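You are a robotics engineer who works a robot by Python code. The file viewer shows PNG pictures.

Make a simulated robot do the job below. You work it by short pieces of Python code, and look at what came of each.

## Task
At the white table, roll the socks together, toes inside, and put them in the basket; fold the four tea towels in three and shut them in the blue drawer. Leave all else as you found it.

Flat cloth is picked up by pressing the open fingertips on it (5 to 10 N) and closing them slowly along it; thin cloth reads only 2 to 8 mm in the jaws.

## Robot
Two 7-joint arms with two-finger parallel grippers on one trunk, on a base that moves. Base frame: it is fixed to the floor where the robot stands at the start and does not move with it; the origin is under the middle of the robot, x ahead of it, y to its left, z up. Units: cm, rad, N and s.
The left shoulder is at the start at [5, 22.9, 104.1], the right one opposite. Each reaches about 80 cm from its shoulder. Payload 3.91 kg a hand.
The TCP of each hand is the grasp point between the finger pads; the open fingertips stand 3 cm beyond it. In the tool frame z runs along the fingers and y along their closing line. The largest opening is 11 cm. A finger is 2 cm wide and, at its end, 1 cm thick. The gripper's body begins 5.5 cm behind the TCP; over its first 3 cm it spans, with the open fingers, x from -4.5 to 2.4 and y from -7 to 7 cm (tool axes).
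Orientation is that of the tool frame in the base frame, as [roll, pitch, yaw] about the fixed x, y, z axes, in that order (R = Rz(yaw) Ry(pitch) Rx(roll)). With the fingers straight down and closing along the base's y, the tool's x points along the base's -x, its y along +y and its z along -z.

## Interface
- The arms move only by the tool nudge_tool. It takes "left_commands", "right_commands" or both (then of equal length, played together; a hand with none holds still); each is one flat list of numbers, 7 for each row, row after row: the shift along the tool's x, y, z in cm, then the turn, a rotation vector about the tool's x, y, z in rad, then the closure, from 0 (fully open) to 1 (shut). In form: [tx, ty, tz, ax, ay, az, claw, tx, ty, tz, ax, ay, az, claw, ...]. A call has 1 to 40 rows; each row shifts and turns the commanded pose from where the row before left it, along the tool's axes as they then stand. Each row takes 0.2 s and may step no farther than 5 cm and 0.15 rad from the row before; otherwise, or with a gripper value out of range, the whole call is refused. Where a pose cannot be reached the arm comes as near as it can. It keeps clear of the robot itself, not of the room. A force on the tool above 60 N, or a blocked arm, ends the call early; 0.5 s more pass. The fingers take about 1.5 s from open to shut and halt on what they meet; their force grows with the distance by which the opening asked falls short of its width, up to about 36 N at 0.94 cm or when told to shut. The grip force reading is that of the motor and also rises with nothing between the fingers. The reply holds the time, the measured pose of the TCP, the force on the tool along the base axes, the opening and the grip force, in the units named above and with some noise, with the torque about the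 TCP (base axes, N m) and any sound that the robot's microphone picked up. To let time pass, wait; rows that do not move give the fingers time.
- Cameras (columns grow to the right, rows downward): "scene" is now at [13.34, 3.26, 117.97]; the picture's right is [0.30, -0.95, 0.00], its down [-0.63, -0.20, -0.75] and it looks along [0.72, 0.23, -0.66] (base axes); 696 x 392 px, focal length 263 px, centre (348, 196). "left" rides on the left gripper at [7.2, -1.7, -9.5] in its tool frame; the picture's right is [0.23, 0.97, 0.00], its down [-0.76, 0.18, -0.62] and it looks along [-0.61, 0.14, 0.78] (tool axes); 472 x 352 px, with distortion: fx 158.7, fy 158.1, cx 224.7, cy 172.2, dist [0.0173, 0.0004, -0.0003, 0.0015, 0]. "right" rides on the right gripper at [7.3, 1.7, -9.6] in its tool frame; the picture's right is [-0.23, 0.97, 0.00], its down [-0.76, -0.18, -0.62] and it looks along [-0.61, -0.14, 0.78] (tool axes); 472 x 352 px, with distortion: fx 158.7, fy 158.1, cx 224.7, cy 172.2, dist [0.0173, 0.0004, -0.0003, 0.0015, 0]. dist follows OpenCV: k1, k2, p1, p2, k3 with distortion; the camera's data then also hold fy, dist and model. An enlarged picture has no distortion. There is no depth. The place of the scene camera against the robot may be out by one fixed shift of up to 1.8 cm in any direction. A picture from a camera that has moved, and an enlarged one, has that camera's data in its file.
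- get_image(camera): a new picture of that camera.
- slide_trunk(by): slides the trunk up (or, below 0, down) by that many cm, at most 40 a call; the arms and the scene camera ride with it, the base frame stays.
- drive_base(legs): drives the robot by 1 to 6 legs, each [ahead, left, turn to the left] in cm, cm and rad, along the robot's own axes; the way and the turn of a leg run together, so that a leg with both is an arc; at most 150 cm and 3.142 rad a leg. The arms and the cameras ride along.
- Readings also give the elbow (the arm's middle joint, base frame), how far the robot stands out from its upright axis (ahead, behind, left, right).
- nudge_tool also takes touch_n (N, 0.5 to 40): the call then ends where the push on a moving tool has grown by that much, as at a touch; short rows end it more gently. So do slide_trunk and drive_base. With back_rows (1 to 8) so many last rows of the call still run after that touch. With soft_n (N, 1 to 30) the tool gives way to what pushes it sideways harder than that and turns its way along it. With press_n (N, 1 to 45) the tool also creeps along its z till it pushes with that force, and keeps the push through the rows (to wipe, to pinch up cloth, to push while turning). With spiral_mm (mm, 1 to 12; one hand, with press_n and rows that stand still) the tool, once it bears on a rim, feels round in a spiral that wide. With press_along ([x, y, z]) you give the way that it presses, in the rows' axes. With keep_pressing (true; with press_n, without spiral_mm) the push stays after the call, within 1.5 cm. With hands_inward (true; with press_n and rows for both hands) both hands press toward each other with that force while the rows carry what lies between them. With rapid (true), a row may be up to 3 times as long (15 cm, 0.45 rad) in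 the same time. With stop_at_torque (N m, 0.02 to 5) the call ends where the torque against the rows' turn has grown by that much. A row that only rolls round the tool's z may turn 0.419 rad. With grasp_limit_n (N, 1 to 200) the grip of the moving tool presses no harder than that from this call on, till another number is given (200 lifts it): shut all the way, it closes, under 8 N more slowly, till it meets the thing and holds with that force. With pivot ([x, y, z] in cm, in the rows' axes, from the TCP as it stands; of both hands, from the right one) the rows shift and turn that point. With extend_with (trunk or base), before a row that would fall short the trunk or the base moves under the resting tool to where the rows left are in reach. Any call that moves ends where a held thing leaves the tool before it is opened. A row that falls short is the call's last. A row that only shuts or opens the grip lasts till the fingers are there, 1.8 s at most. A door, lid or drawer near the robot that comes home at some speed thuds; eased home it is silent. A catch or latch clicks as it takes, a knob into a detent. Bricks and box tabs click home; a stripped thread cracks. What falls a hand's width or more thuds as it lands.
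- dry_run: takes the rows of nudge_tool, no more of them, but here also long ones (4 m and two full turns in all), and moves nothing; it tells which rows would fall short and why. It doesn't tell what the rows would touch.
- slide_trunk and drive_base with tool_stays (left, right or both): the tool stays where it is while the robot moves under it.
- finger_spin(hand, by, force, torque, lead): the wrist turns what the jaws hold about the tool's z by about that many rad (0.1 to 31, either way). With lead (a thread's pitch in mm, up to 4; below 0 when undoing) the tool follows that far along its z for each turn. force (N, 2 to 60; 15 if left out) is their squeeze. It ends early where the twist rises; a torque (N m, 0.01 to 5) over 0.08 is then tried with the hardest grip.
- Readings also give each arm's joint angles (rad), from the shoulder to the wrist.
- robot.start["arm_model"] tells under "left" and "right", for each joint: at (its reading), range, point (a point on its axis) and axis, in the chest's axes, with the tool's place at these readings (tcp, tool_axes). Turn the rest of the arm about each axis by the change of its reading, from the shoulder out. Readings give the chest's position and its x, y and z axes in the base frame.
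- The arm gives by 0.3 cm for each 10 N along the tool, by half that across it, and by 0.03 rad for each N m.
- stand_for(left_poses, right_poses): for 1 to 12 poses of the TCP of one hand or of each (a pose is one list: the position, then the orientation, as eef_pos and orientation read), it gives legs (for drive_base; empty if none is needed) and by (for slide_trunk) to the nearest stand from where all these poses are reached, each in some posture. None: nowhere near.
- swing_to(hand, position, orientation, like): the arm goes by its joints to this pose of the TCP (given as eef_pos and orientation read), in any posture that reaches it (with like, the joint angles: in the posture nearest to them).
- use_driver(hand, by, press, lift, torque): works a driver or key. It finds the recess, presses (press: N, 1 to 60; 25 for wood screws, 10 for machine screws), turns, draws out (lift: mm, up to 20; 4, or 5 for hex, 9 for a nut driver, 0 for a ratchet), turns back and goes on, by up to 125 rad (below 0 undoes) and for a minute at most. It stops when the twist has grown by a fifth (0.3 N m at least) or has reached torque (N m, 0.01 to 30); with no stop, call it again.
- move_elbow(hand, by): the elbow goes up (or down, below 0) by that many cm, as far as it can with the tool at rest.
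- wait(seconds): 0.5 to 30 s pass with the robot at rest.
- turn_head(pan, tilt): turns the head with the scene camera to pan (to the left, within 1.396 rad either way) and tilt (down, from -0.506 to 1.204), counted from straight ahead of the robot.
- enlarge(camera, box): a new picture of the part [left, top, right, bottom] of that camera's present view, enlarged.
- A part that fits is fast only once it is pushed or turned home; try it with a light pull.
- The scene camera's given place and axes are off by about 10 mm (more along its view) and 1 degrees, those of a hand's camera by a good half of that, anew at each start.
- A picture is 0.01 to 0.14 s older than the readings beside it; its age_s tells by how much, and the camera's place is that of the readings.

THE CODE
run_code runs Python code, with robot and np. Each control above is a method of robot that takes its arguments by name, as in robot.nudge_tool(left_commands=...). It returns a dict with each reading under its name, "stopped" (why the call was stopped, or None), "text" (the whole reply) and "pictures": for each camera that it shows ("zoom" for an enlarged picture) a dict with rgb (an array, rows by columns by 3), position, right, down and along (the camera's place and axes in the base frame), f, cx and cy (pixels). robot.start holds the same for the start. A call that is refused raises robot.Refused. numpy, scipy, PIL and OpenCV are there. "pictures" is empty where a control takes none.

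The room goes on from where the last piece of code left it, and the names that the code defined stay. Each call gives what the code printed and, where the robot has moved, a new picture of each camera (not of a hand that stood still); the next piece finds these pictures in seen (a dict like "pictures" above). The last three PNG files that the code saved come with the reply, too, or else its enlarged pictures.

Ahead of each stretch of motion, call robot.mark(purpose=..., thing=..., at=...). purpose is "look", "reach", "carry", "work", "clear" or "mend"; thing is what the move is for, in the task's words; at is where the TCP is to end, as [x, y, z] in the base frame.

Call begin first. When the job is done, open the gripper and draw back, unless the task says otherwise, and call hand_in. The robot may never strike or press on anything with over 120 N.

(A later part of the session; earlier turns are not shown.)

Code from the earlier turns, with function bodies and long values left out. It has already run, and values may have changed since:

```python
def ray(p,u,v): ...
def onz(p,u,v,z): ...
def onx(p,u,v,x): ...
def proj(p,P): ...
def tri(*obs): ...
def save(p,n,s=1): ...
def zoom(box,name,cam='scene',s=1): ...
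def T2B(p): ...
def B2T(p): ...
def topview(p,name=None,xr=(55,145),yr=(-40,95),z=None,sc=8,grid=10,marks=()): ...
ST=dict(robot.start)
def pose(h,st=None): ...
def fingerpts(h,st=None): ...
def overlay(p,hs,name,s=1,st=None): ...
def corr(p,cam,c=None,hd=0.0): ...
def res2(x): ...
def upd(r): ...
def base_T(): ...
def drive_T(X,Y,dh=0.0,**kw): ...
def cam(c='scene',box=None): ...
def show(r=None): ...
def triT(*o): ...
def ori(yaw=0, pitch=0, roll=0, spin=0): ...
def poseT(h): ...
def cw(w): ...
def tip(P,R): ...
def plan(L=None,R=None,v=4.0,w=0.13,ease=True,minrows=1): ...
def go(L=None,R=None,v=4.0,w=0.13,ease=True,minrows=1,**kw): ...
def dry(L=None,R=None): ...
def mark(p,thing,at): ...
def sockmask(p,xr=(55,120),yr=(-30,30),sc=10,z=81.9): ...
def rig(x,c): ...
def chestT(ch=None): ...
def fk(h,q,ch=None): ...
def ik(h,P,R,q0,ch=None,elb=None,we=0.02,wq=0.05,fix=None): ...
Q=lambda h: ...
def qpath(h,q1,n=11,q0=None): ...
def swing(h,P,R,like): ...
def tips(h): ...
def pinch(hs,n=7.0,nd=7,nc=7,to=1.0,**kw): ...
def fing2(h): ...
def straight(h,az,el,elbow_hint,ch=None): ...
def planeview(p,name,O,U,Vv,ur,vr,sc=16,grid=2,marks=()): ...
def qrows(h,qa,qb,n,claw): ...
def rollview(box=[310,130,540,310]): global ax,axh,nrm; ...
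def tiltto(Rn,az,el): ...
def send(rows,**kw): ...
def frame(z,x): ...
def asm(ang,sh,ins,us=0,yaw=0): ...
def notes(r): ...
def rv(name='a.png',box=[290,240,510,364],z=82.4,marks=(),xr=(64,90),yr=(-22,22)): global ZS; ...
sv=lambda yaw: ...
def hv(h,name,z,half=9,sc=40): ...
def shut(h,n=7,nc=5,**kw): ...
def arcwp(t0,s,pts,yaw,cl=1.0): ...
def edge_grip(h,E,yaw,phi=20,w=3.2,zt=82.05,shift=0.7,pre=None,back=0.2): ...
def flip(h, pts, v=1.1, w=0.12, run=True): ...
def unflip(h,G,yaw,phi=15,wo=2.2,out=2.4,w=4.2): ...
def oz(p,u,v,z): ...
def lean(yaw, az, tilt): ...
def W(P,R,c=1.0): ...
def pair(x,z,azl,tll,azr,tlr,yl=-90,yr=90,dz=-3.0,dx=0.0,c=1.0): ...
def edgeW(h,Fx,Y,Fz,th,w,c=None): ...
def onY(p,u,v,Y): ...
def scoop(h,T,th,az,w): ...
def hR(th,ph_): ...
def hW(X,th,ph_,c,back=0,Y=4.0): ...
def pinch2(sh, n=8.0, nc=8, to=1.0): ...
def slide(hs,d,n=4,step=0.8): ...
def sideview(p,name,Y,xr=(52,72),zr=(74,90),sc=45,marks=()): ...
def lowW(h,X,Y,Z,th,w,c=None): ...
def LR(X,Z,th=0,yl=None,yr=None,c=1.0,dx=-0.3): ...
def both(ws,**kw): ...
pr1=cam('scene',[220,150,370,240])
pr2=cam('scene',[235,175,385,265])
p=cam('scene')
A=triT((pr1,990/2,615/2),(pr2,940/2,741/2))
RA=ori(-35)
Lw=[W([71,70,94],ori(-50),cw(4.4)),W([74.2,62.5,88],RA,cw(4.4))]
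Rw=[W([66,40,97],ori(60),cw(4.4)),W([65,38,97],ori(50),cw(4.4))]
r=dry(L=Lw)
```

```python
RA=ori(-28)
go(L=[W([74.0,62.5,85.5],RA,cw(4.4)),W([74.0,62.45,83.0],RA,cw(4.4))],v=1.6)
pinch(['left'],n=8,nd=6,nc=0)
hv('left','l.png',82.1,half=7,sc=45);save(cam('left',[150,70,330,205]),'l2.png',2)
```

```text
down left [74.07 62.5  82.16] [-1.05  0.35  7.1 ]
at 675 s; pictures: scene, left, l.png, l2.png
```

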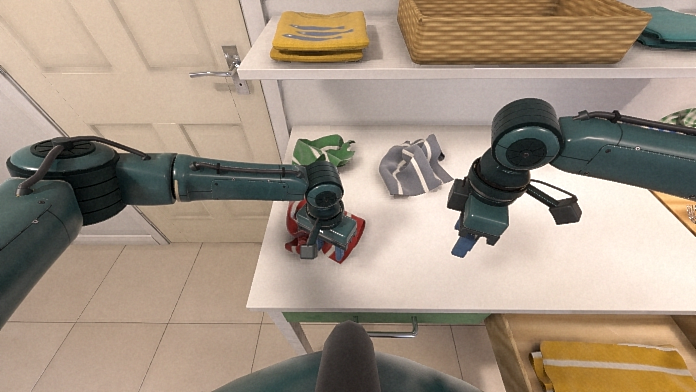

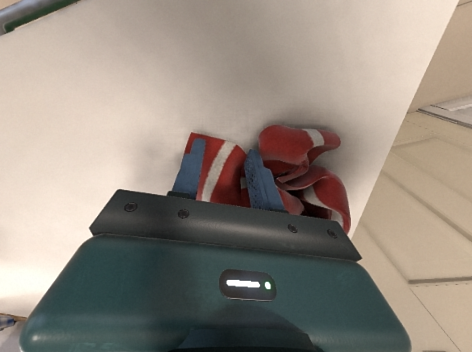

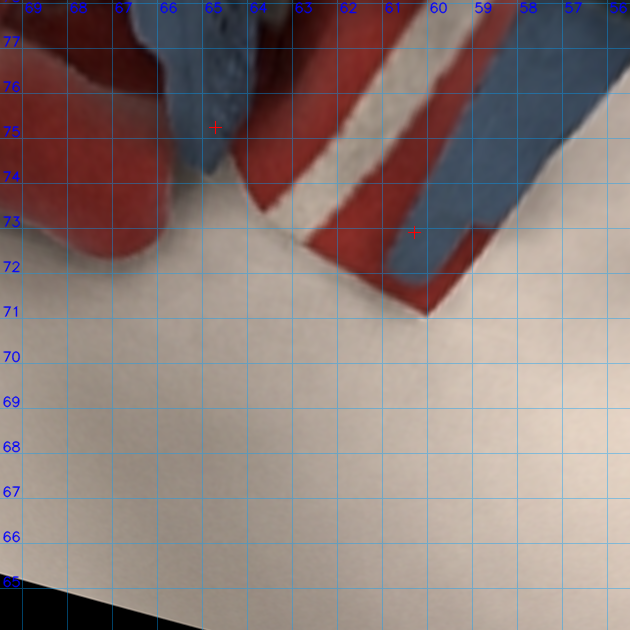

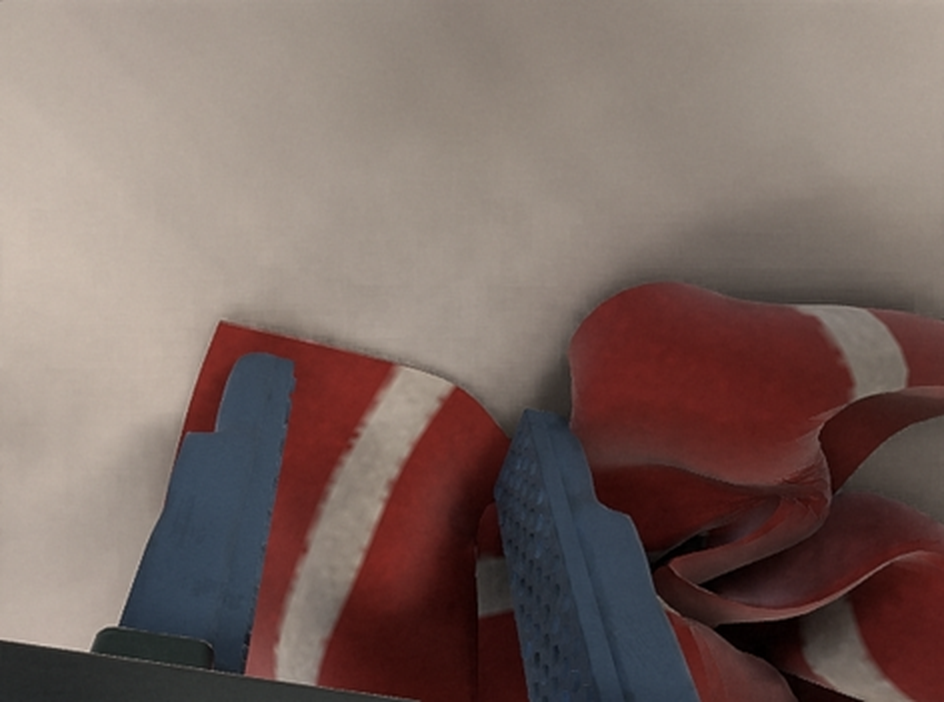

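```python
r=shut('left',n=8,nc=8)
if ST['left_width']>0.1:
    mark('work','red tea towel',[68,70,101])
    Lw=[W([73.5,62.5,88],RA),W([70,68,97],ori(-40))]
    r=dry(L=Lw)
    if 'every row' in r['text']: go(L=Lw,v=2.5)
print(ST['left_width'])
p=cam('scene',[215,160,415,290]);save(p,'s.png',2);save(cam('left'),'l.png',2);save(cam('right'),'r.png',2)
```

```text
shut left [74.12 62.44 82.09] [-0.33  0.8   8.3 ] 0.62 5.3
every row is in reach
0.29
at 687 s; pictures: scene, left, s.png, l.png, r.png
```

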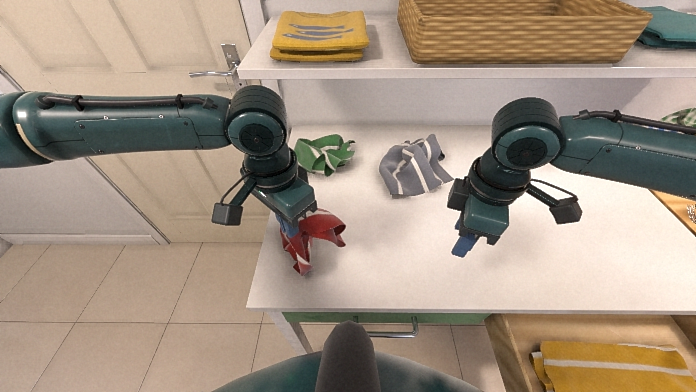

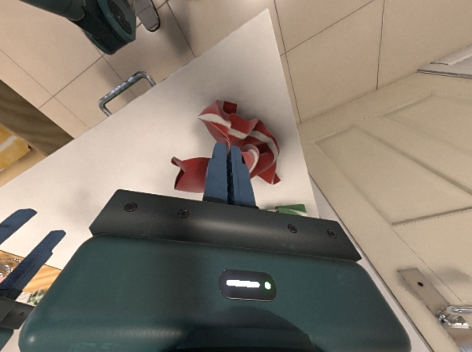

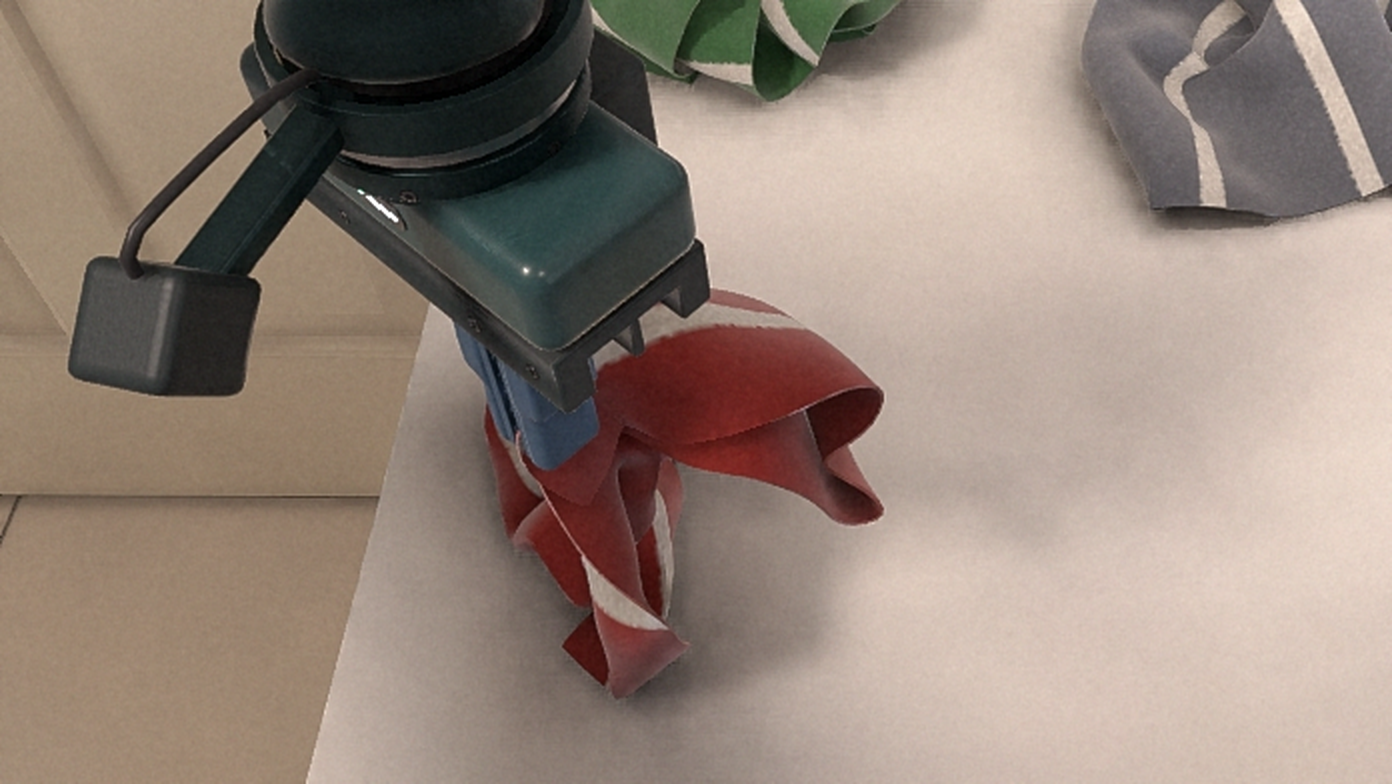

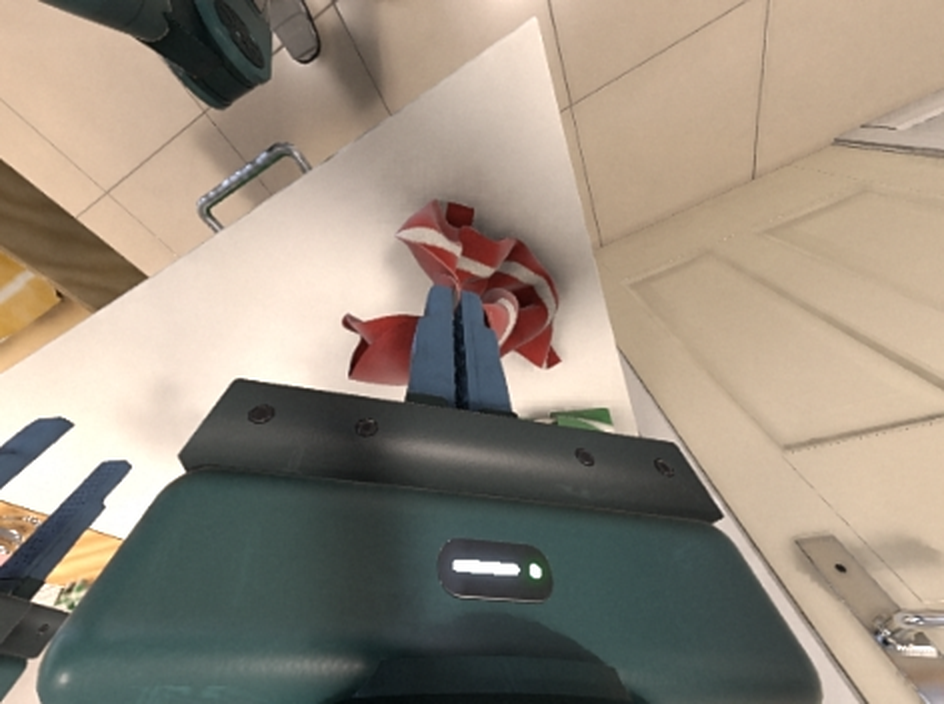

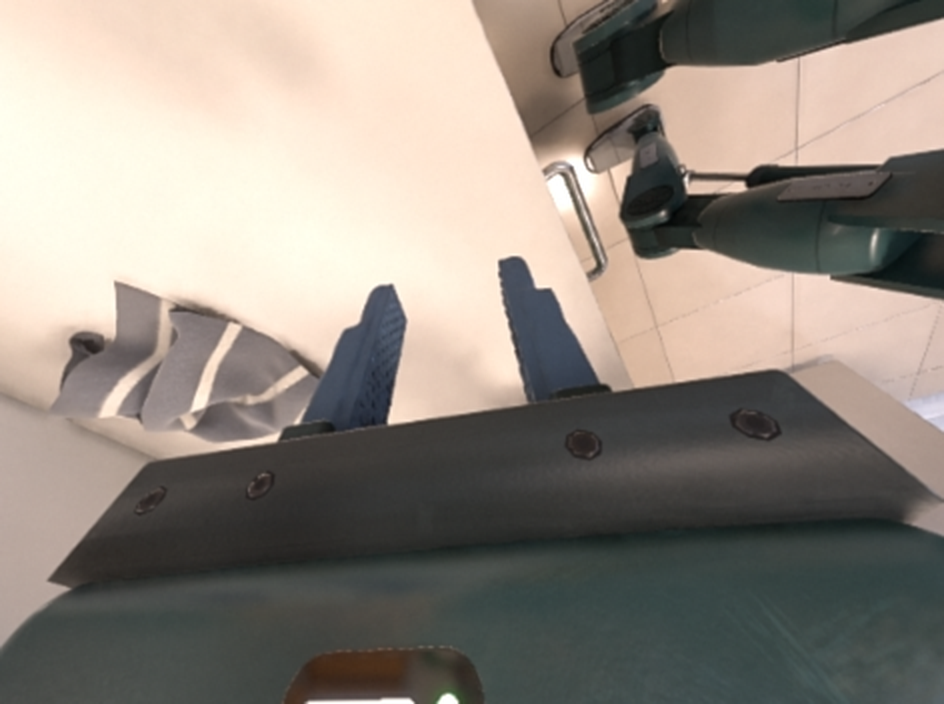

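```python
print(ST['left_grasp_force'])
p=cam('scene',[265,205,365,280]);save(p,'s.png',2);pl=cam('left',[160,90,300,195]);save(pl,'l.png',2.5)
```

```text
36.2
at 688 s; pictures: s.png, l.png
```

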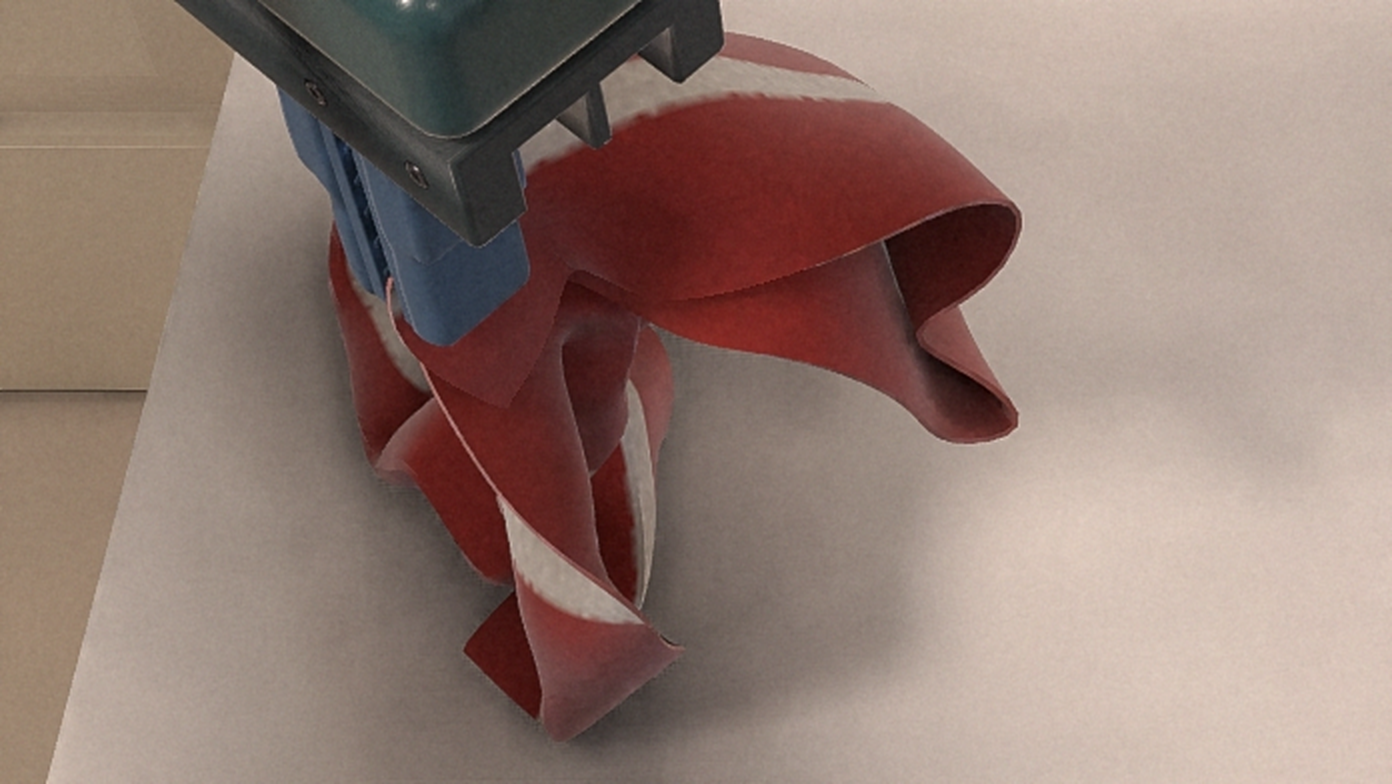

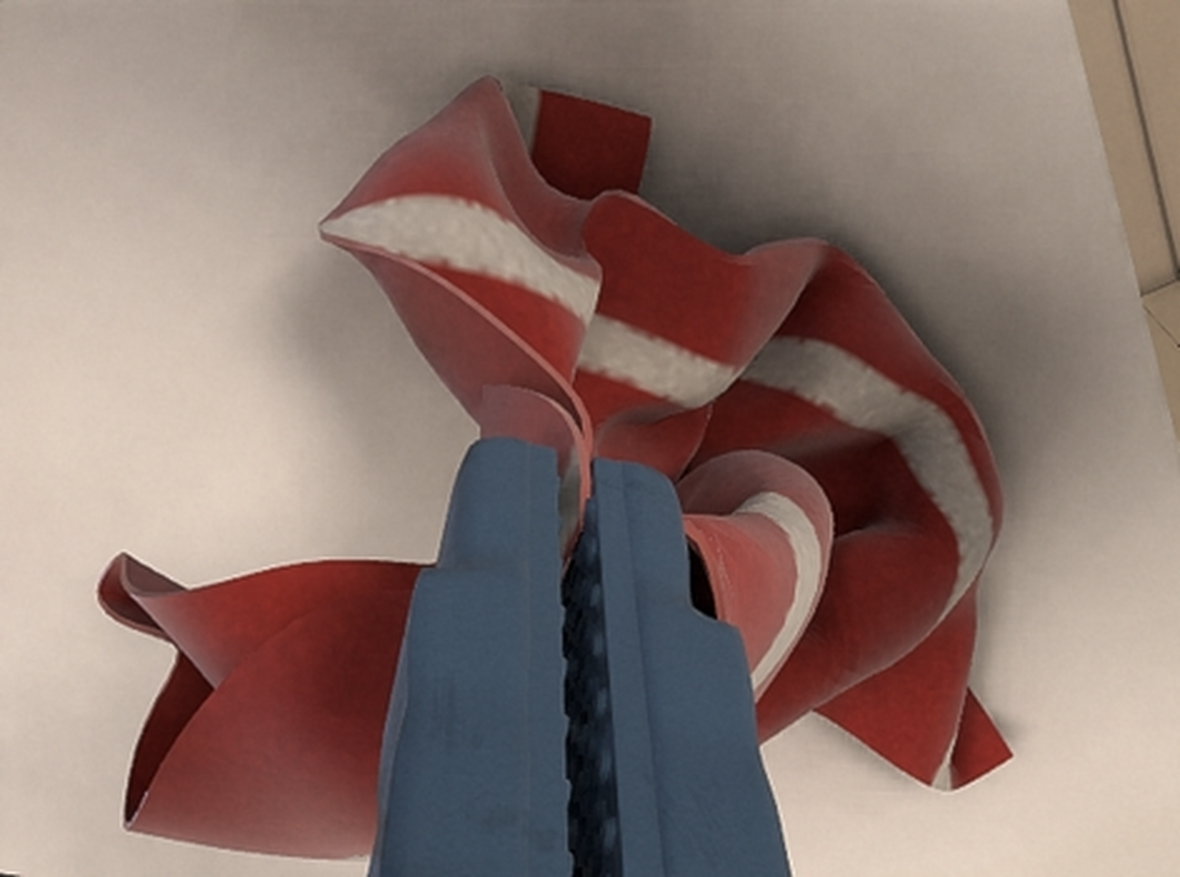

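```python
for n,s,l in [('loop low',(1017,420),(122,553)),('loop hi',(1015,210),(127,828)),('kink',(920,335),(177,647)),('front corner',(464,650),(652,118)),('stripe tip',(682,649),(321,230)),('fold',(558,742),(490,77)),('ear',(512,405),(483,388))]:
    print(n,triT((p,s[0]/2,s[1]/2),(pl,l[0]/2.5,l[1]/2.5)))
print(oz(pl,1012/2.5,755/2.5,82))
```

```text
loop low (array([71.05, 58.71, 89.7 ]), array([0.4, 0.4]))
loop hi (array([73.02, 58.6 , 94.43]), array([0.01, 0.01]))
kink (array([71.43, 60.34, 92.6 ]), array([0.08, 0.08]))
front corner (array([70.21, 70.15, 82.56]), array([0.07, 0.07]))
stripe tip (array([67.75, 64.79, 87.83]), array([0.04, 0.04]))
fold (array([67.9 , 67.79, 83.33]), array([0.04, 0.04]))
ear (array([69.22, 67.31, 93.79]), array([0.09, 0.09]))
[90.6 72.2 82. ]
at 688 s; pictures: none, as the robot has not moved
```

```python
mark('work','red tea towel',[70,64,123])
Lw=[W([72,68,108],ori(-50)),W([71,66,119],lean(-70,-60,25))]
r=dry(L=Lw)
if 'every row' in r['text']: go(L=Lw,v=3.5)
print(ST['left_width'])
p=cam('scene');save(p,'s.png',2);save(cam('left'),'l.png',2)
```

```text
every row is in reach
0.26
at 690 s; pictures: scene, left, s.png, l.png
```

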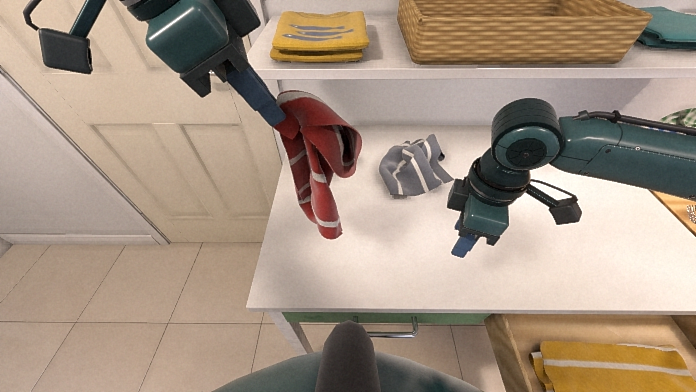

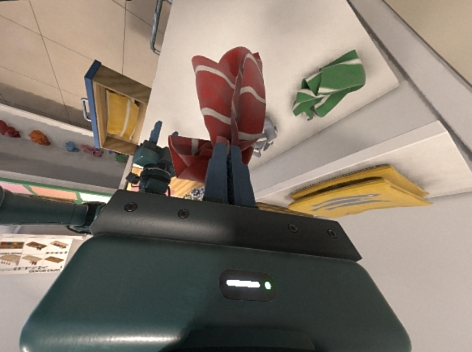

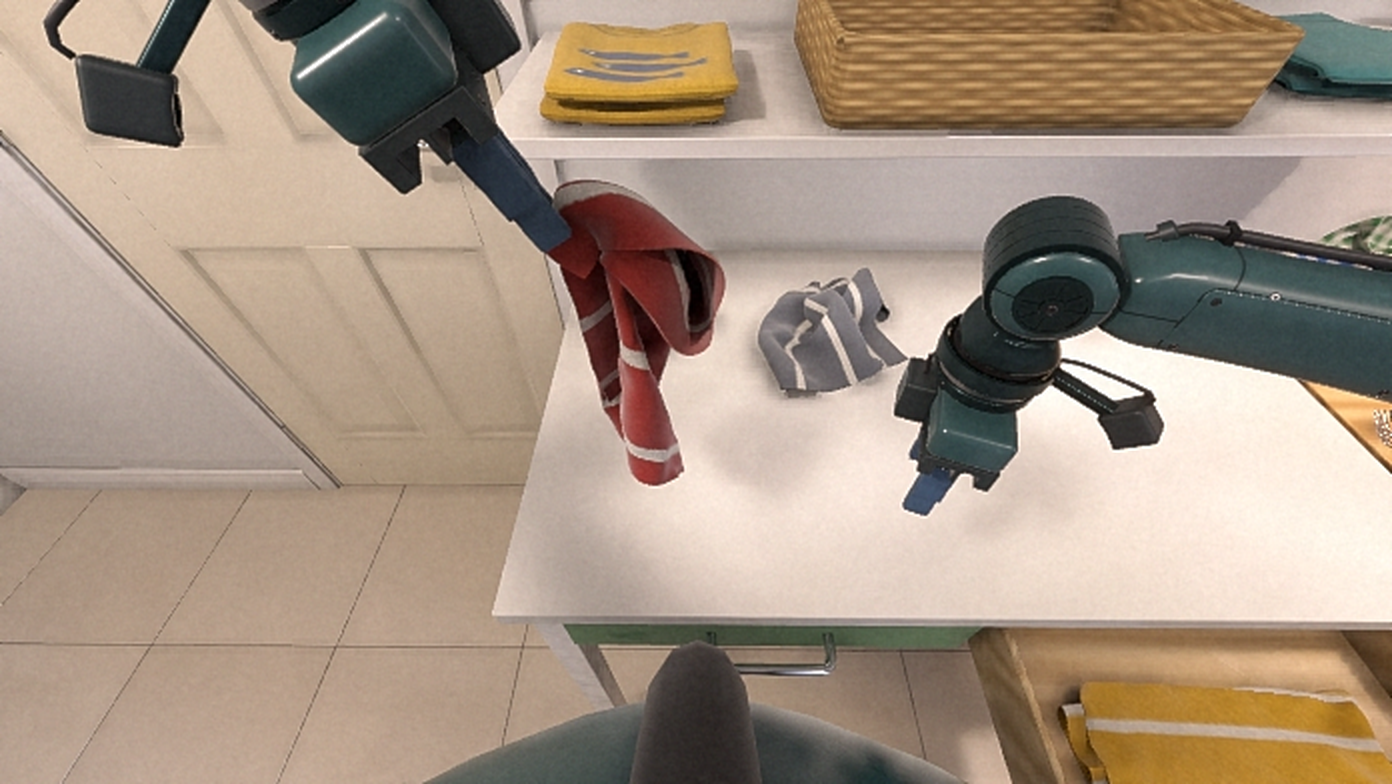

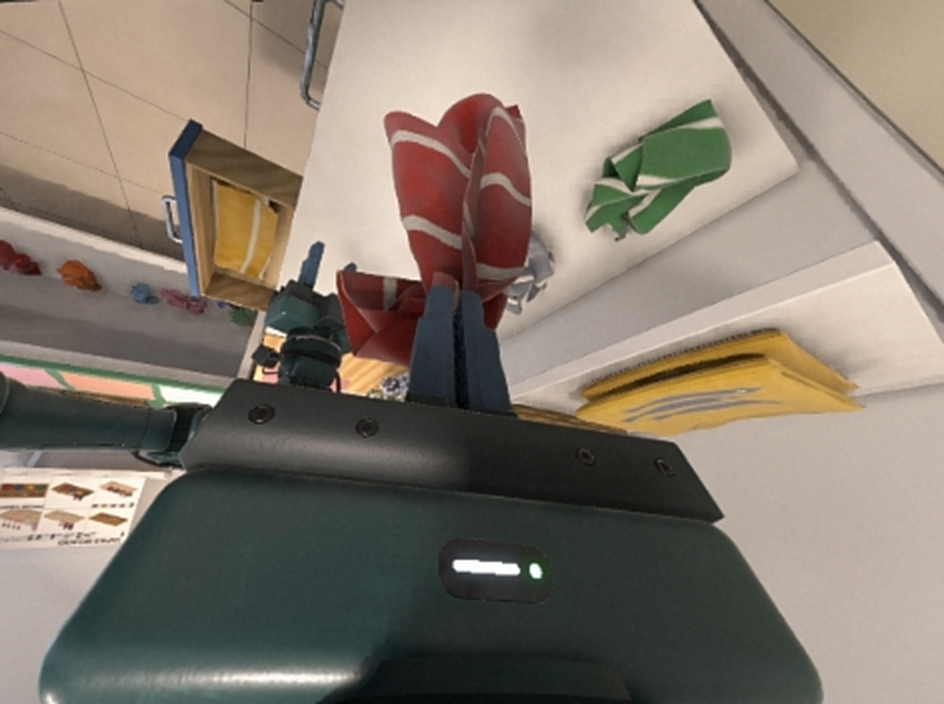

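```python
p=cam('scene',[250,80,390,190]);save(p,'s.png',2);pl=cam('left',[155,35,295,200]);save(pl,'l.png',2.5);p2=cam('scene',[260,140,380,250]);save(p2,'s2.png',2)
```

```text
at 692 s; pictures: s.png, l.png, s2.png
```

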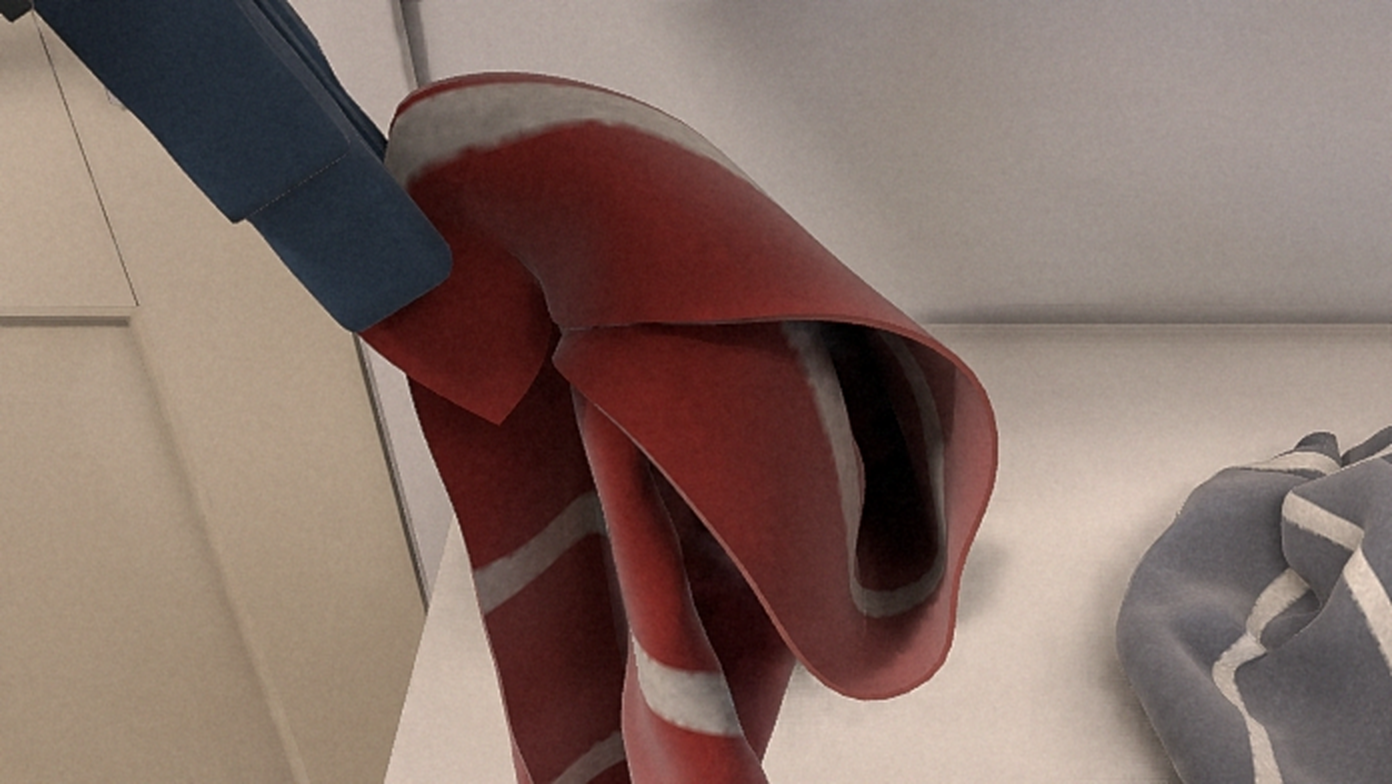

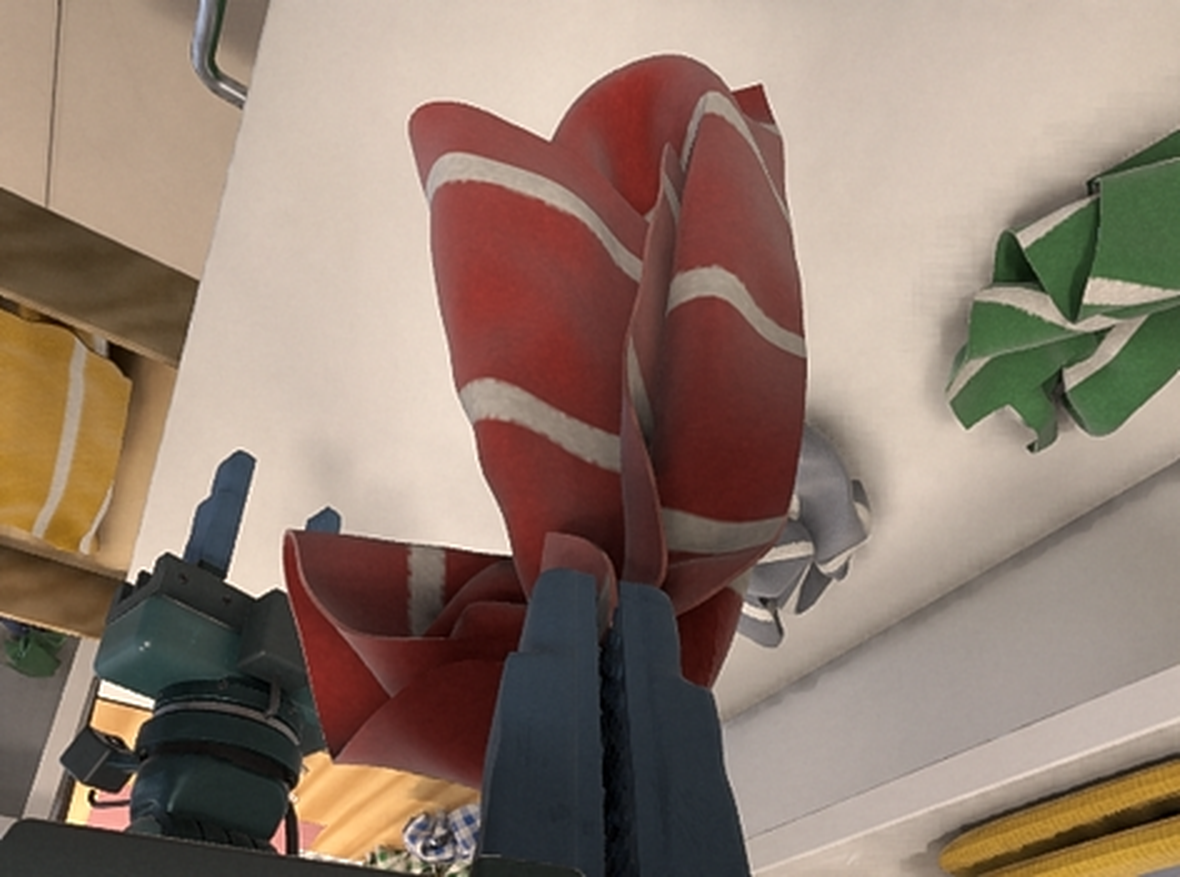

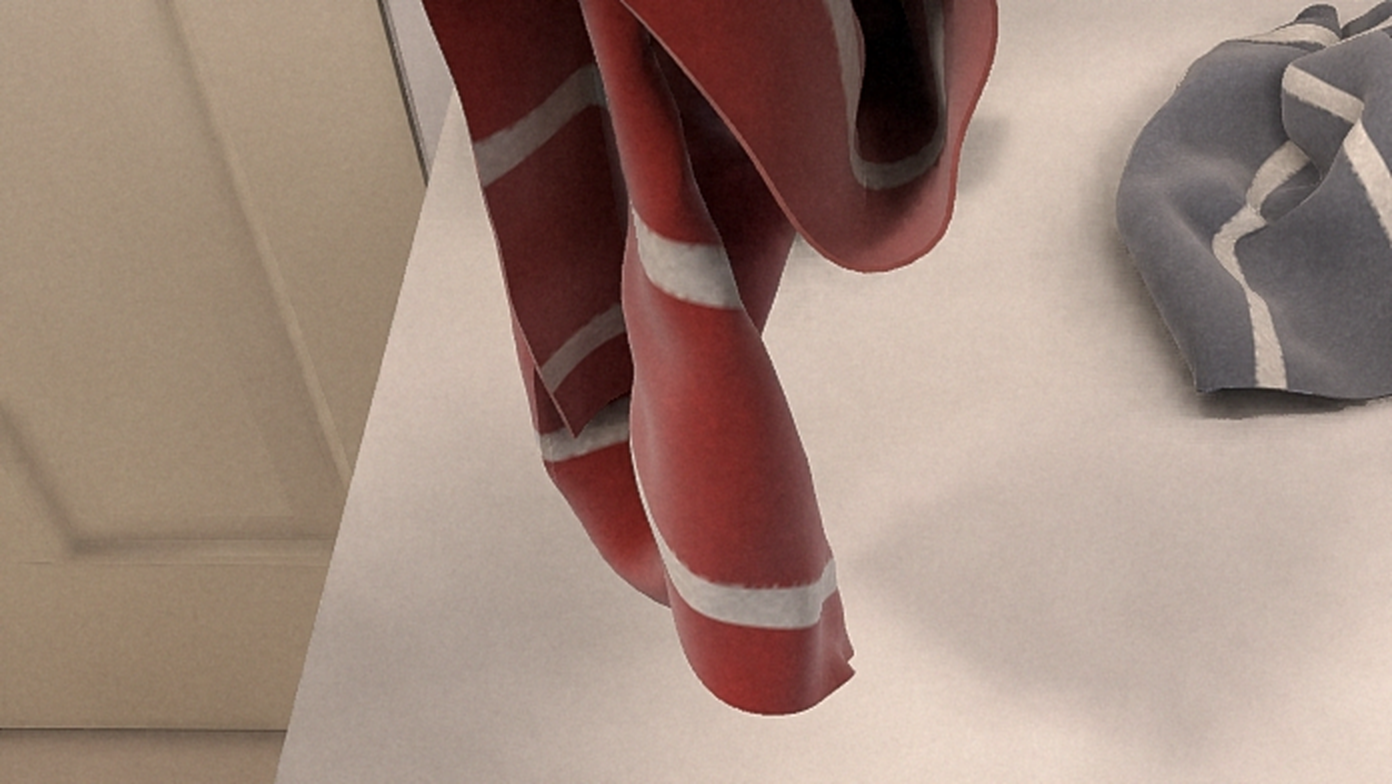

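```python
mark('work','red tea towel',[73,33,89])
Lw=[W([73,68,114],lean(-70,-70,25)),W([74,58,103],lean(-65,-80,28)),W([74,46,93],lean(-60,-85,32)),W([74,32,87],lean(-55,-90,36))]
Rw=[W([66,30,98],ori(65),cw(4.4)),W([62,20,99],ori(60),cw(4.4)),W([60,14,99],ori(55),cw(4.4)),W([58,12,99],ori(50),cw(4.4))]
r=dry(L=Lw,R=Rw)
if 'every row' in r['text']: go(L=Lw,R=Rw,v=3.0)
print(ST['left_width'])
p=cam('scene',[290,180,490,300]);save(p,'s.png',2);save(cam('left'),'l.png',2)
```

```text
every row is in reach
0.26
at 697 s; pictures: scene, right, left, s.png, l.png
```

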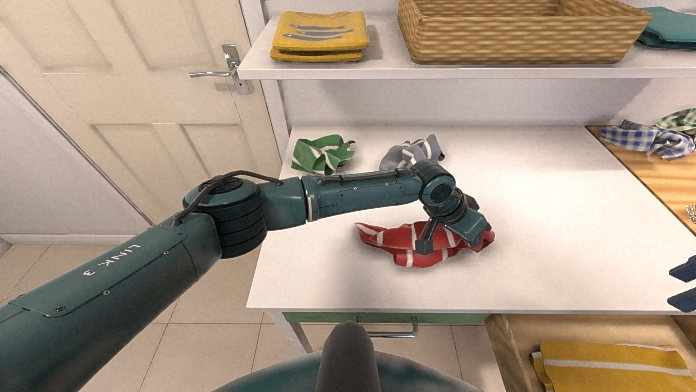

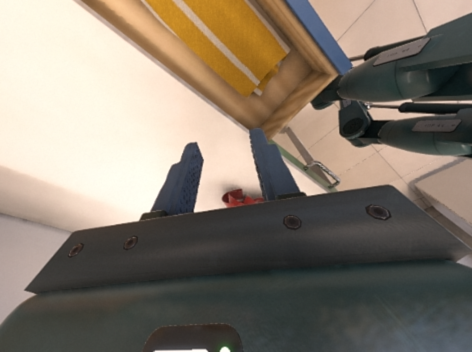

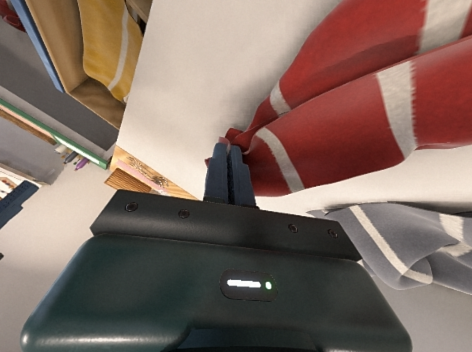

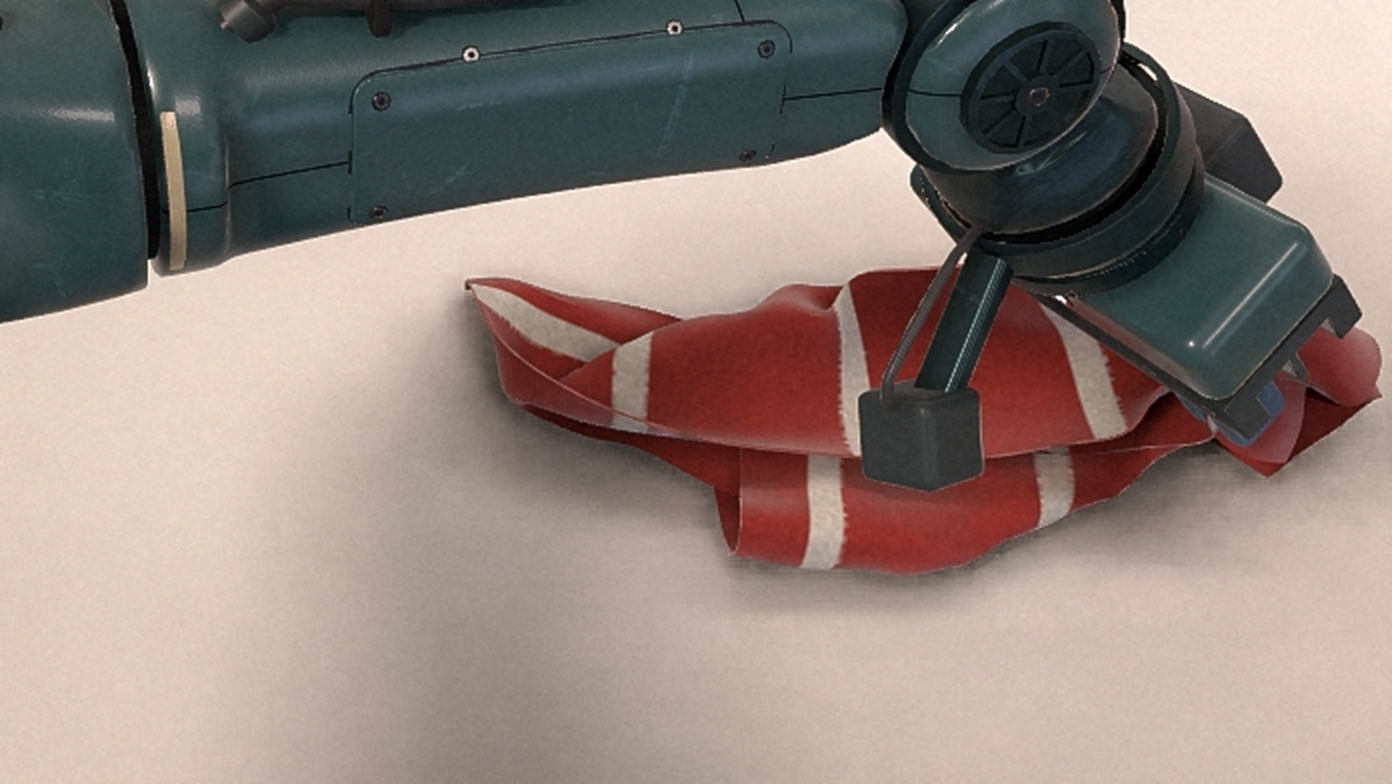

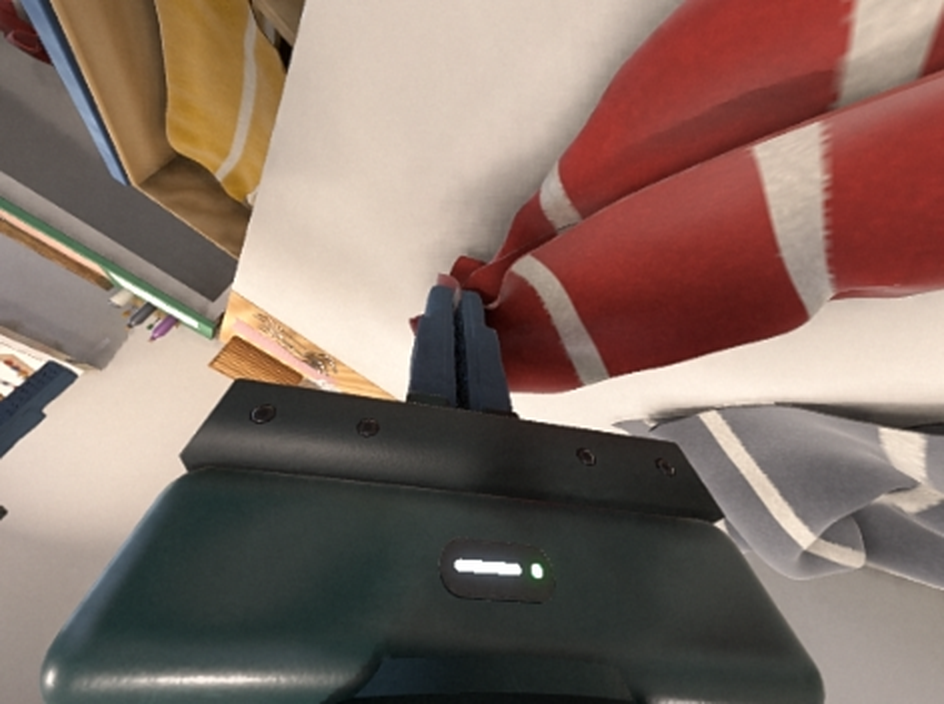

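```python
Rl=lean(-55,-90,36)
mark('reach','red tea towel',[76,62,97])
Lw=[W([74,30.5,84.8],Rl),W([74,30.5,85.0],Rl,cw(3.5)),W([74,34,91],Rl,cw(4.4)),W([74,58,96],lean(-80,-90,15),cw(4.4))]
r=dry(L=Lw)
if 'every row' in r['text']:
    go(L=Lw[:1],v=2);go(L=Lw[1:2],minrows=4);go(L=Lw[2:],v=4)
p=cam('scene',[335,195,525,300]);save(p,'s.png',2);pl=cam('left');save(pl,'l.png',2)
```

```text
every row is in reach
at 701 s; pictures: scene, left, s.png, l.png
```

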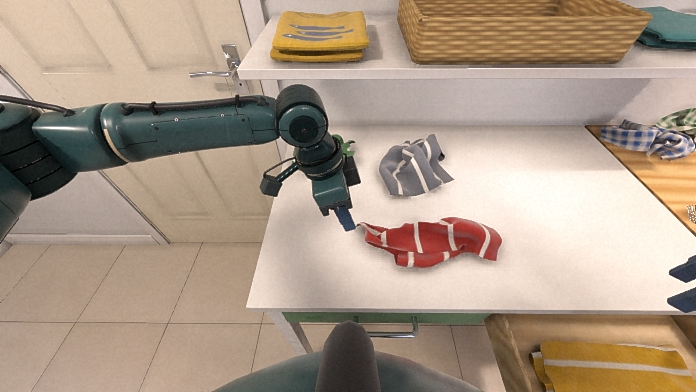

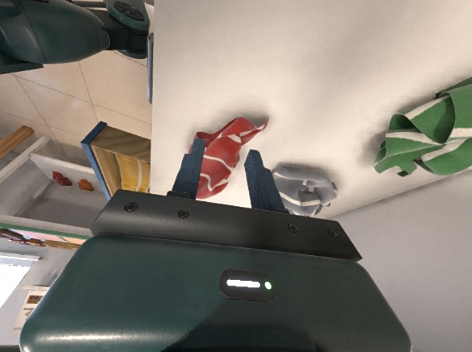

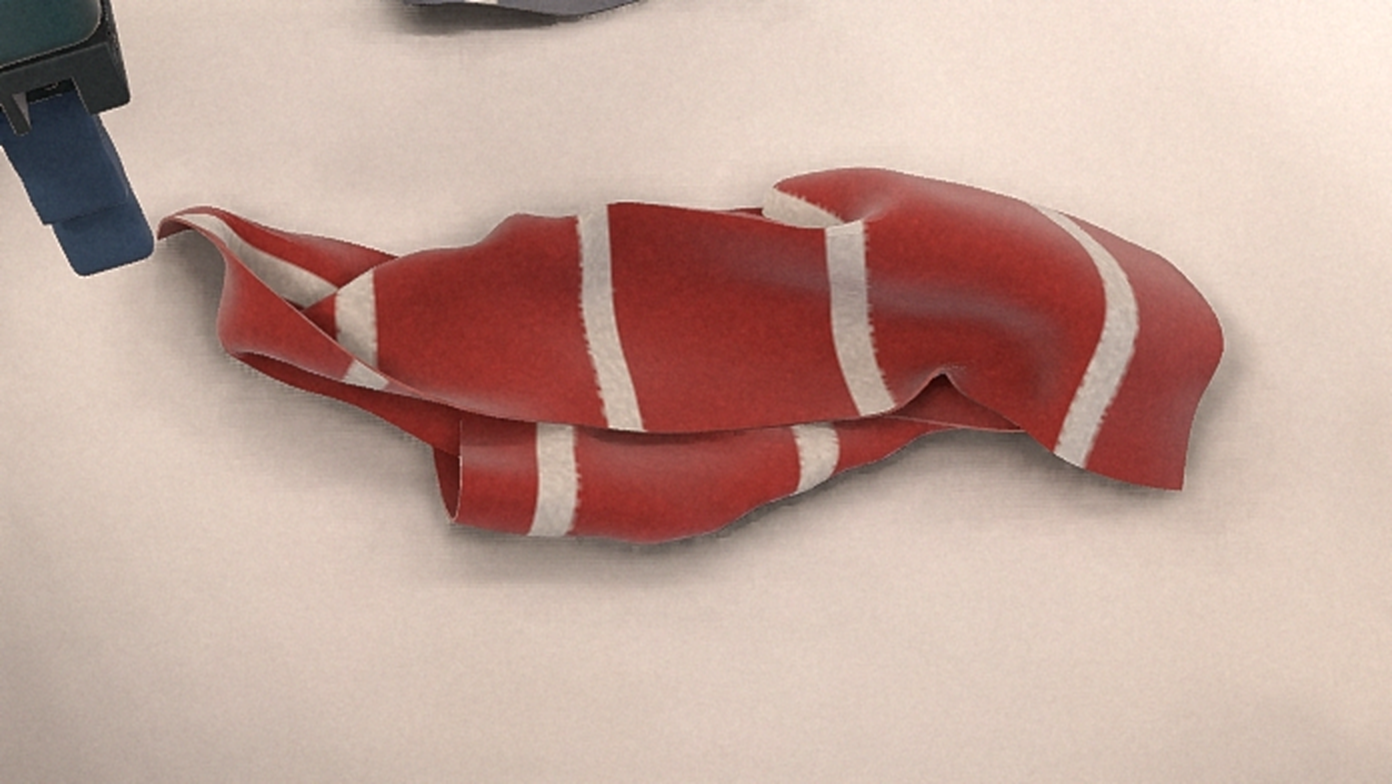

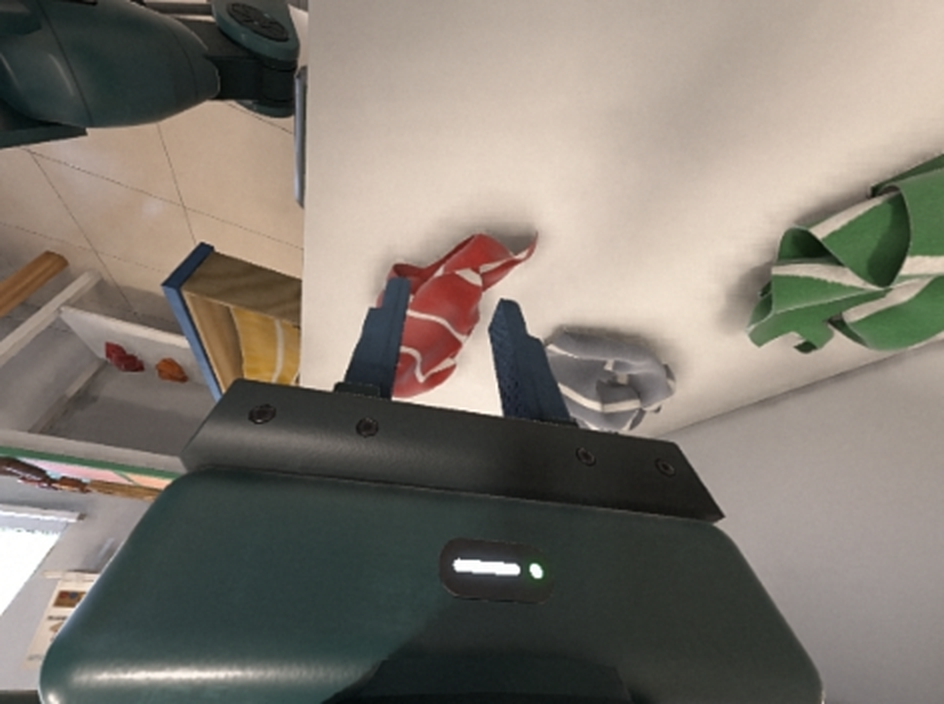

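```python
pl=cam('left',[180,100,280,175]);save(pl,'l.png',2.5);p=cam('scene',[350,212,430,275]);save(p,'s.png',2)
```

```text
at 701 s; pictures: l.png, s.png
```

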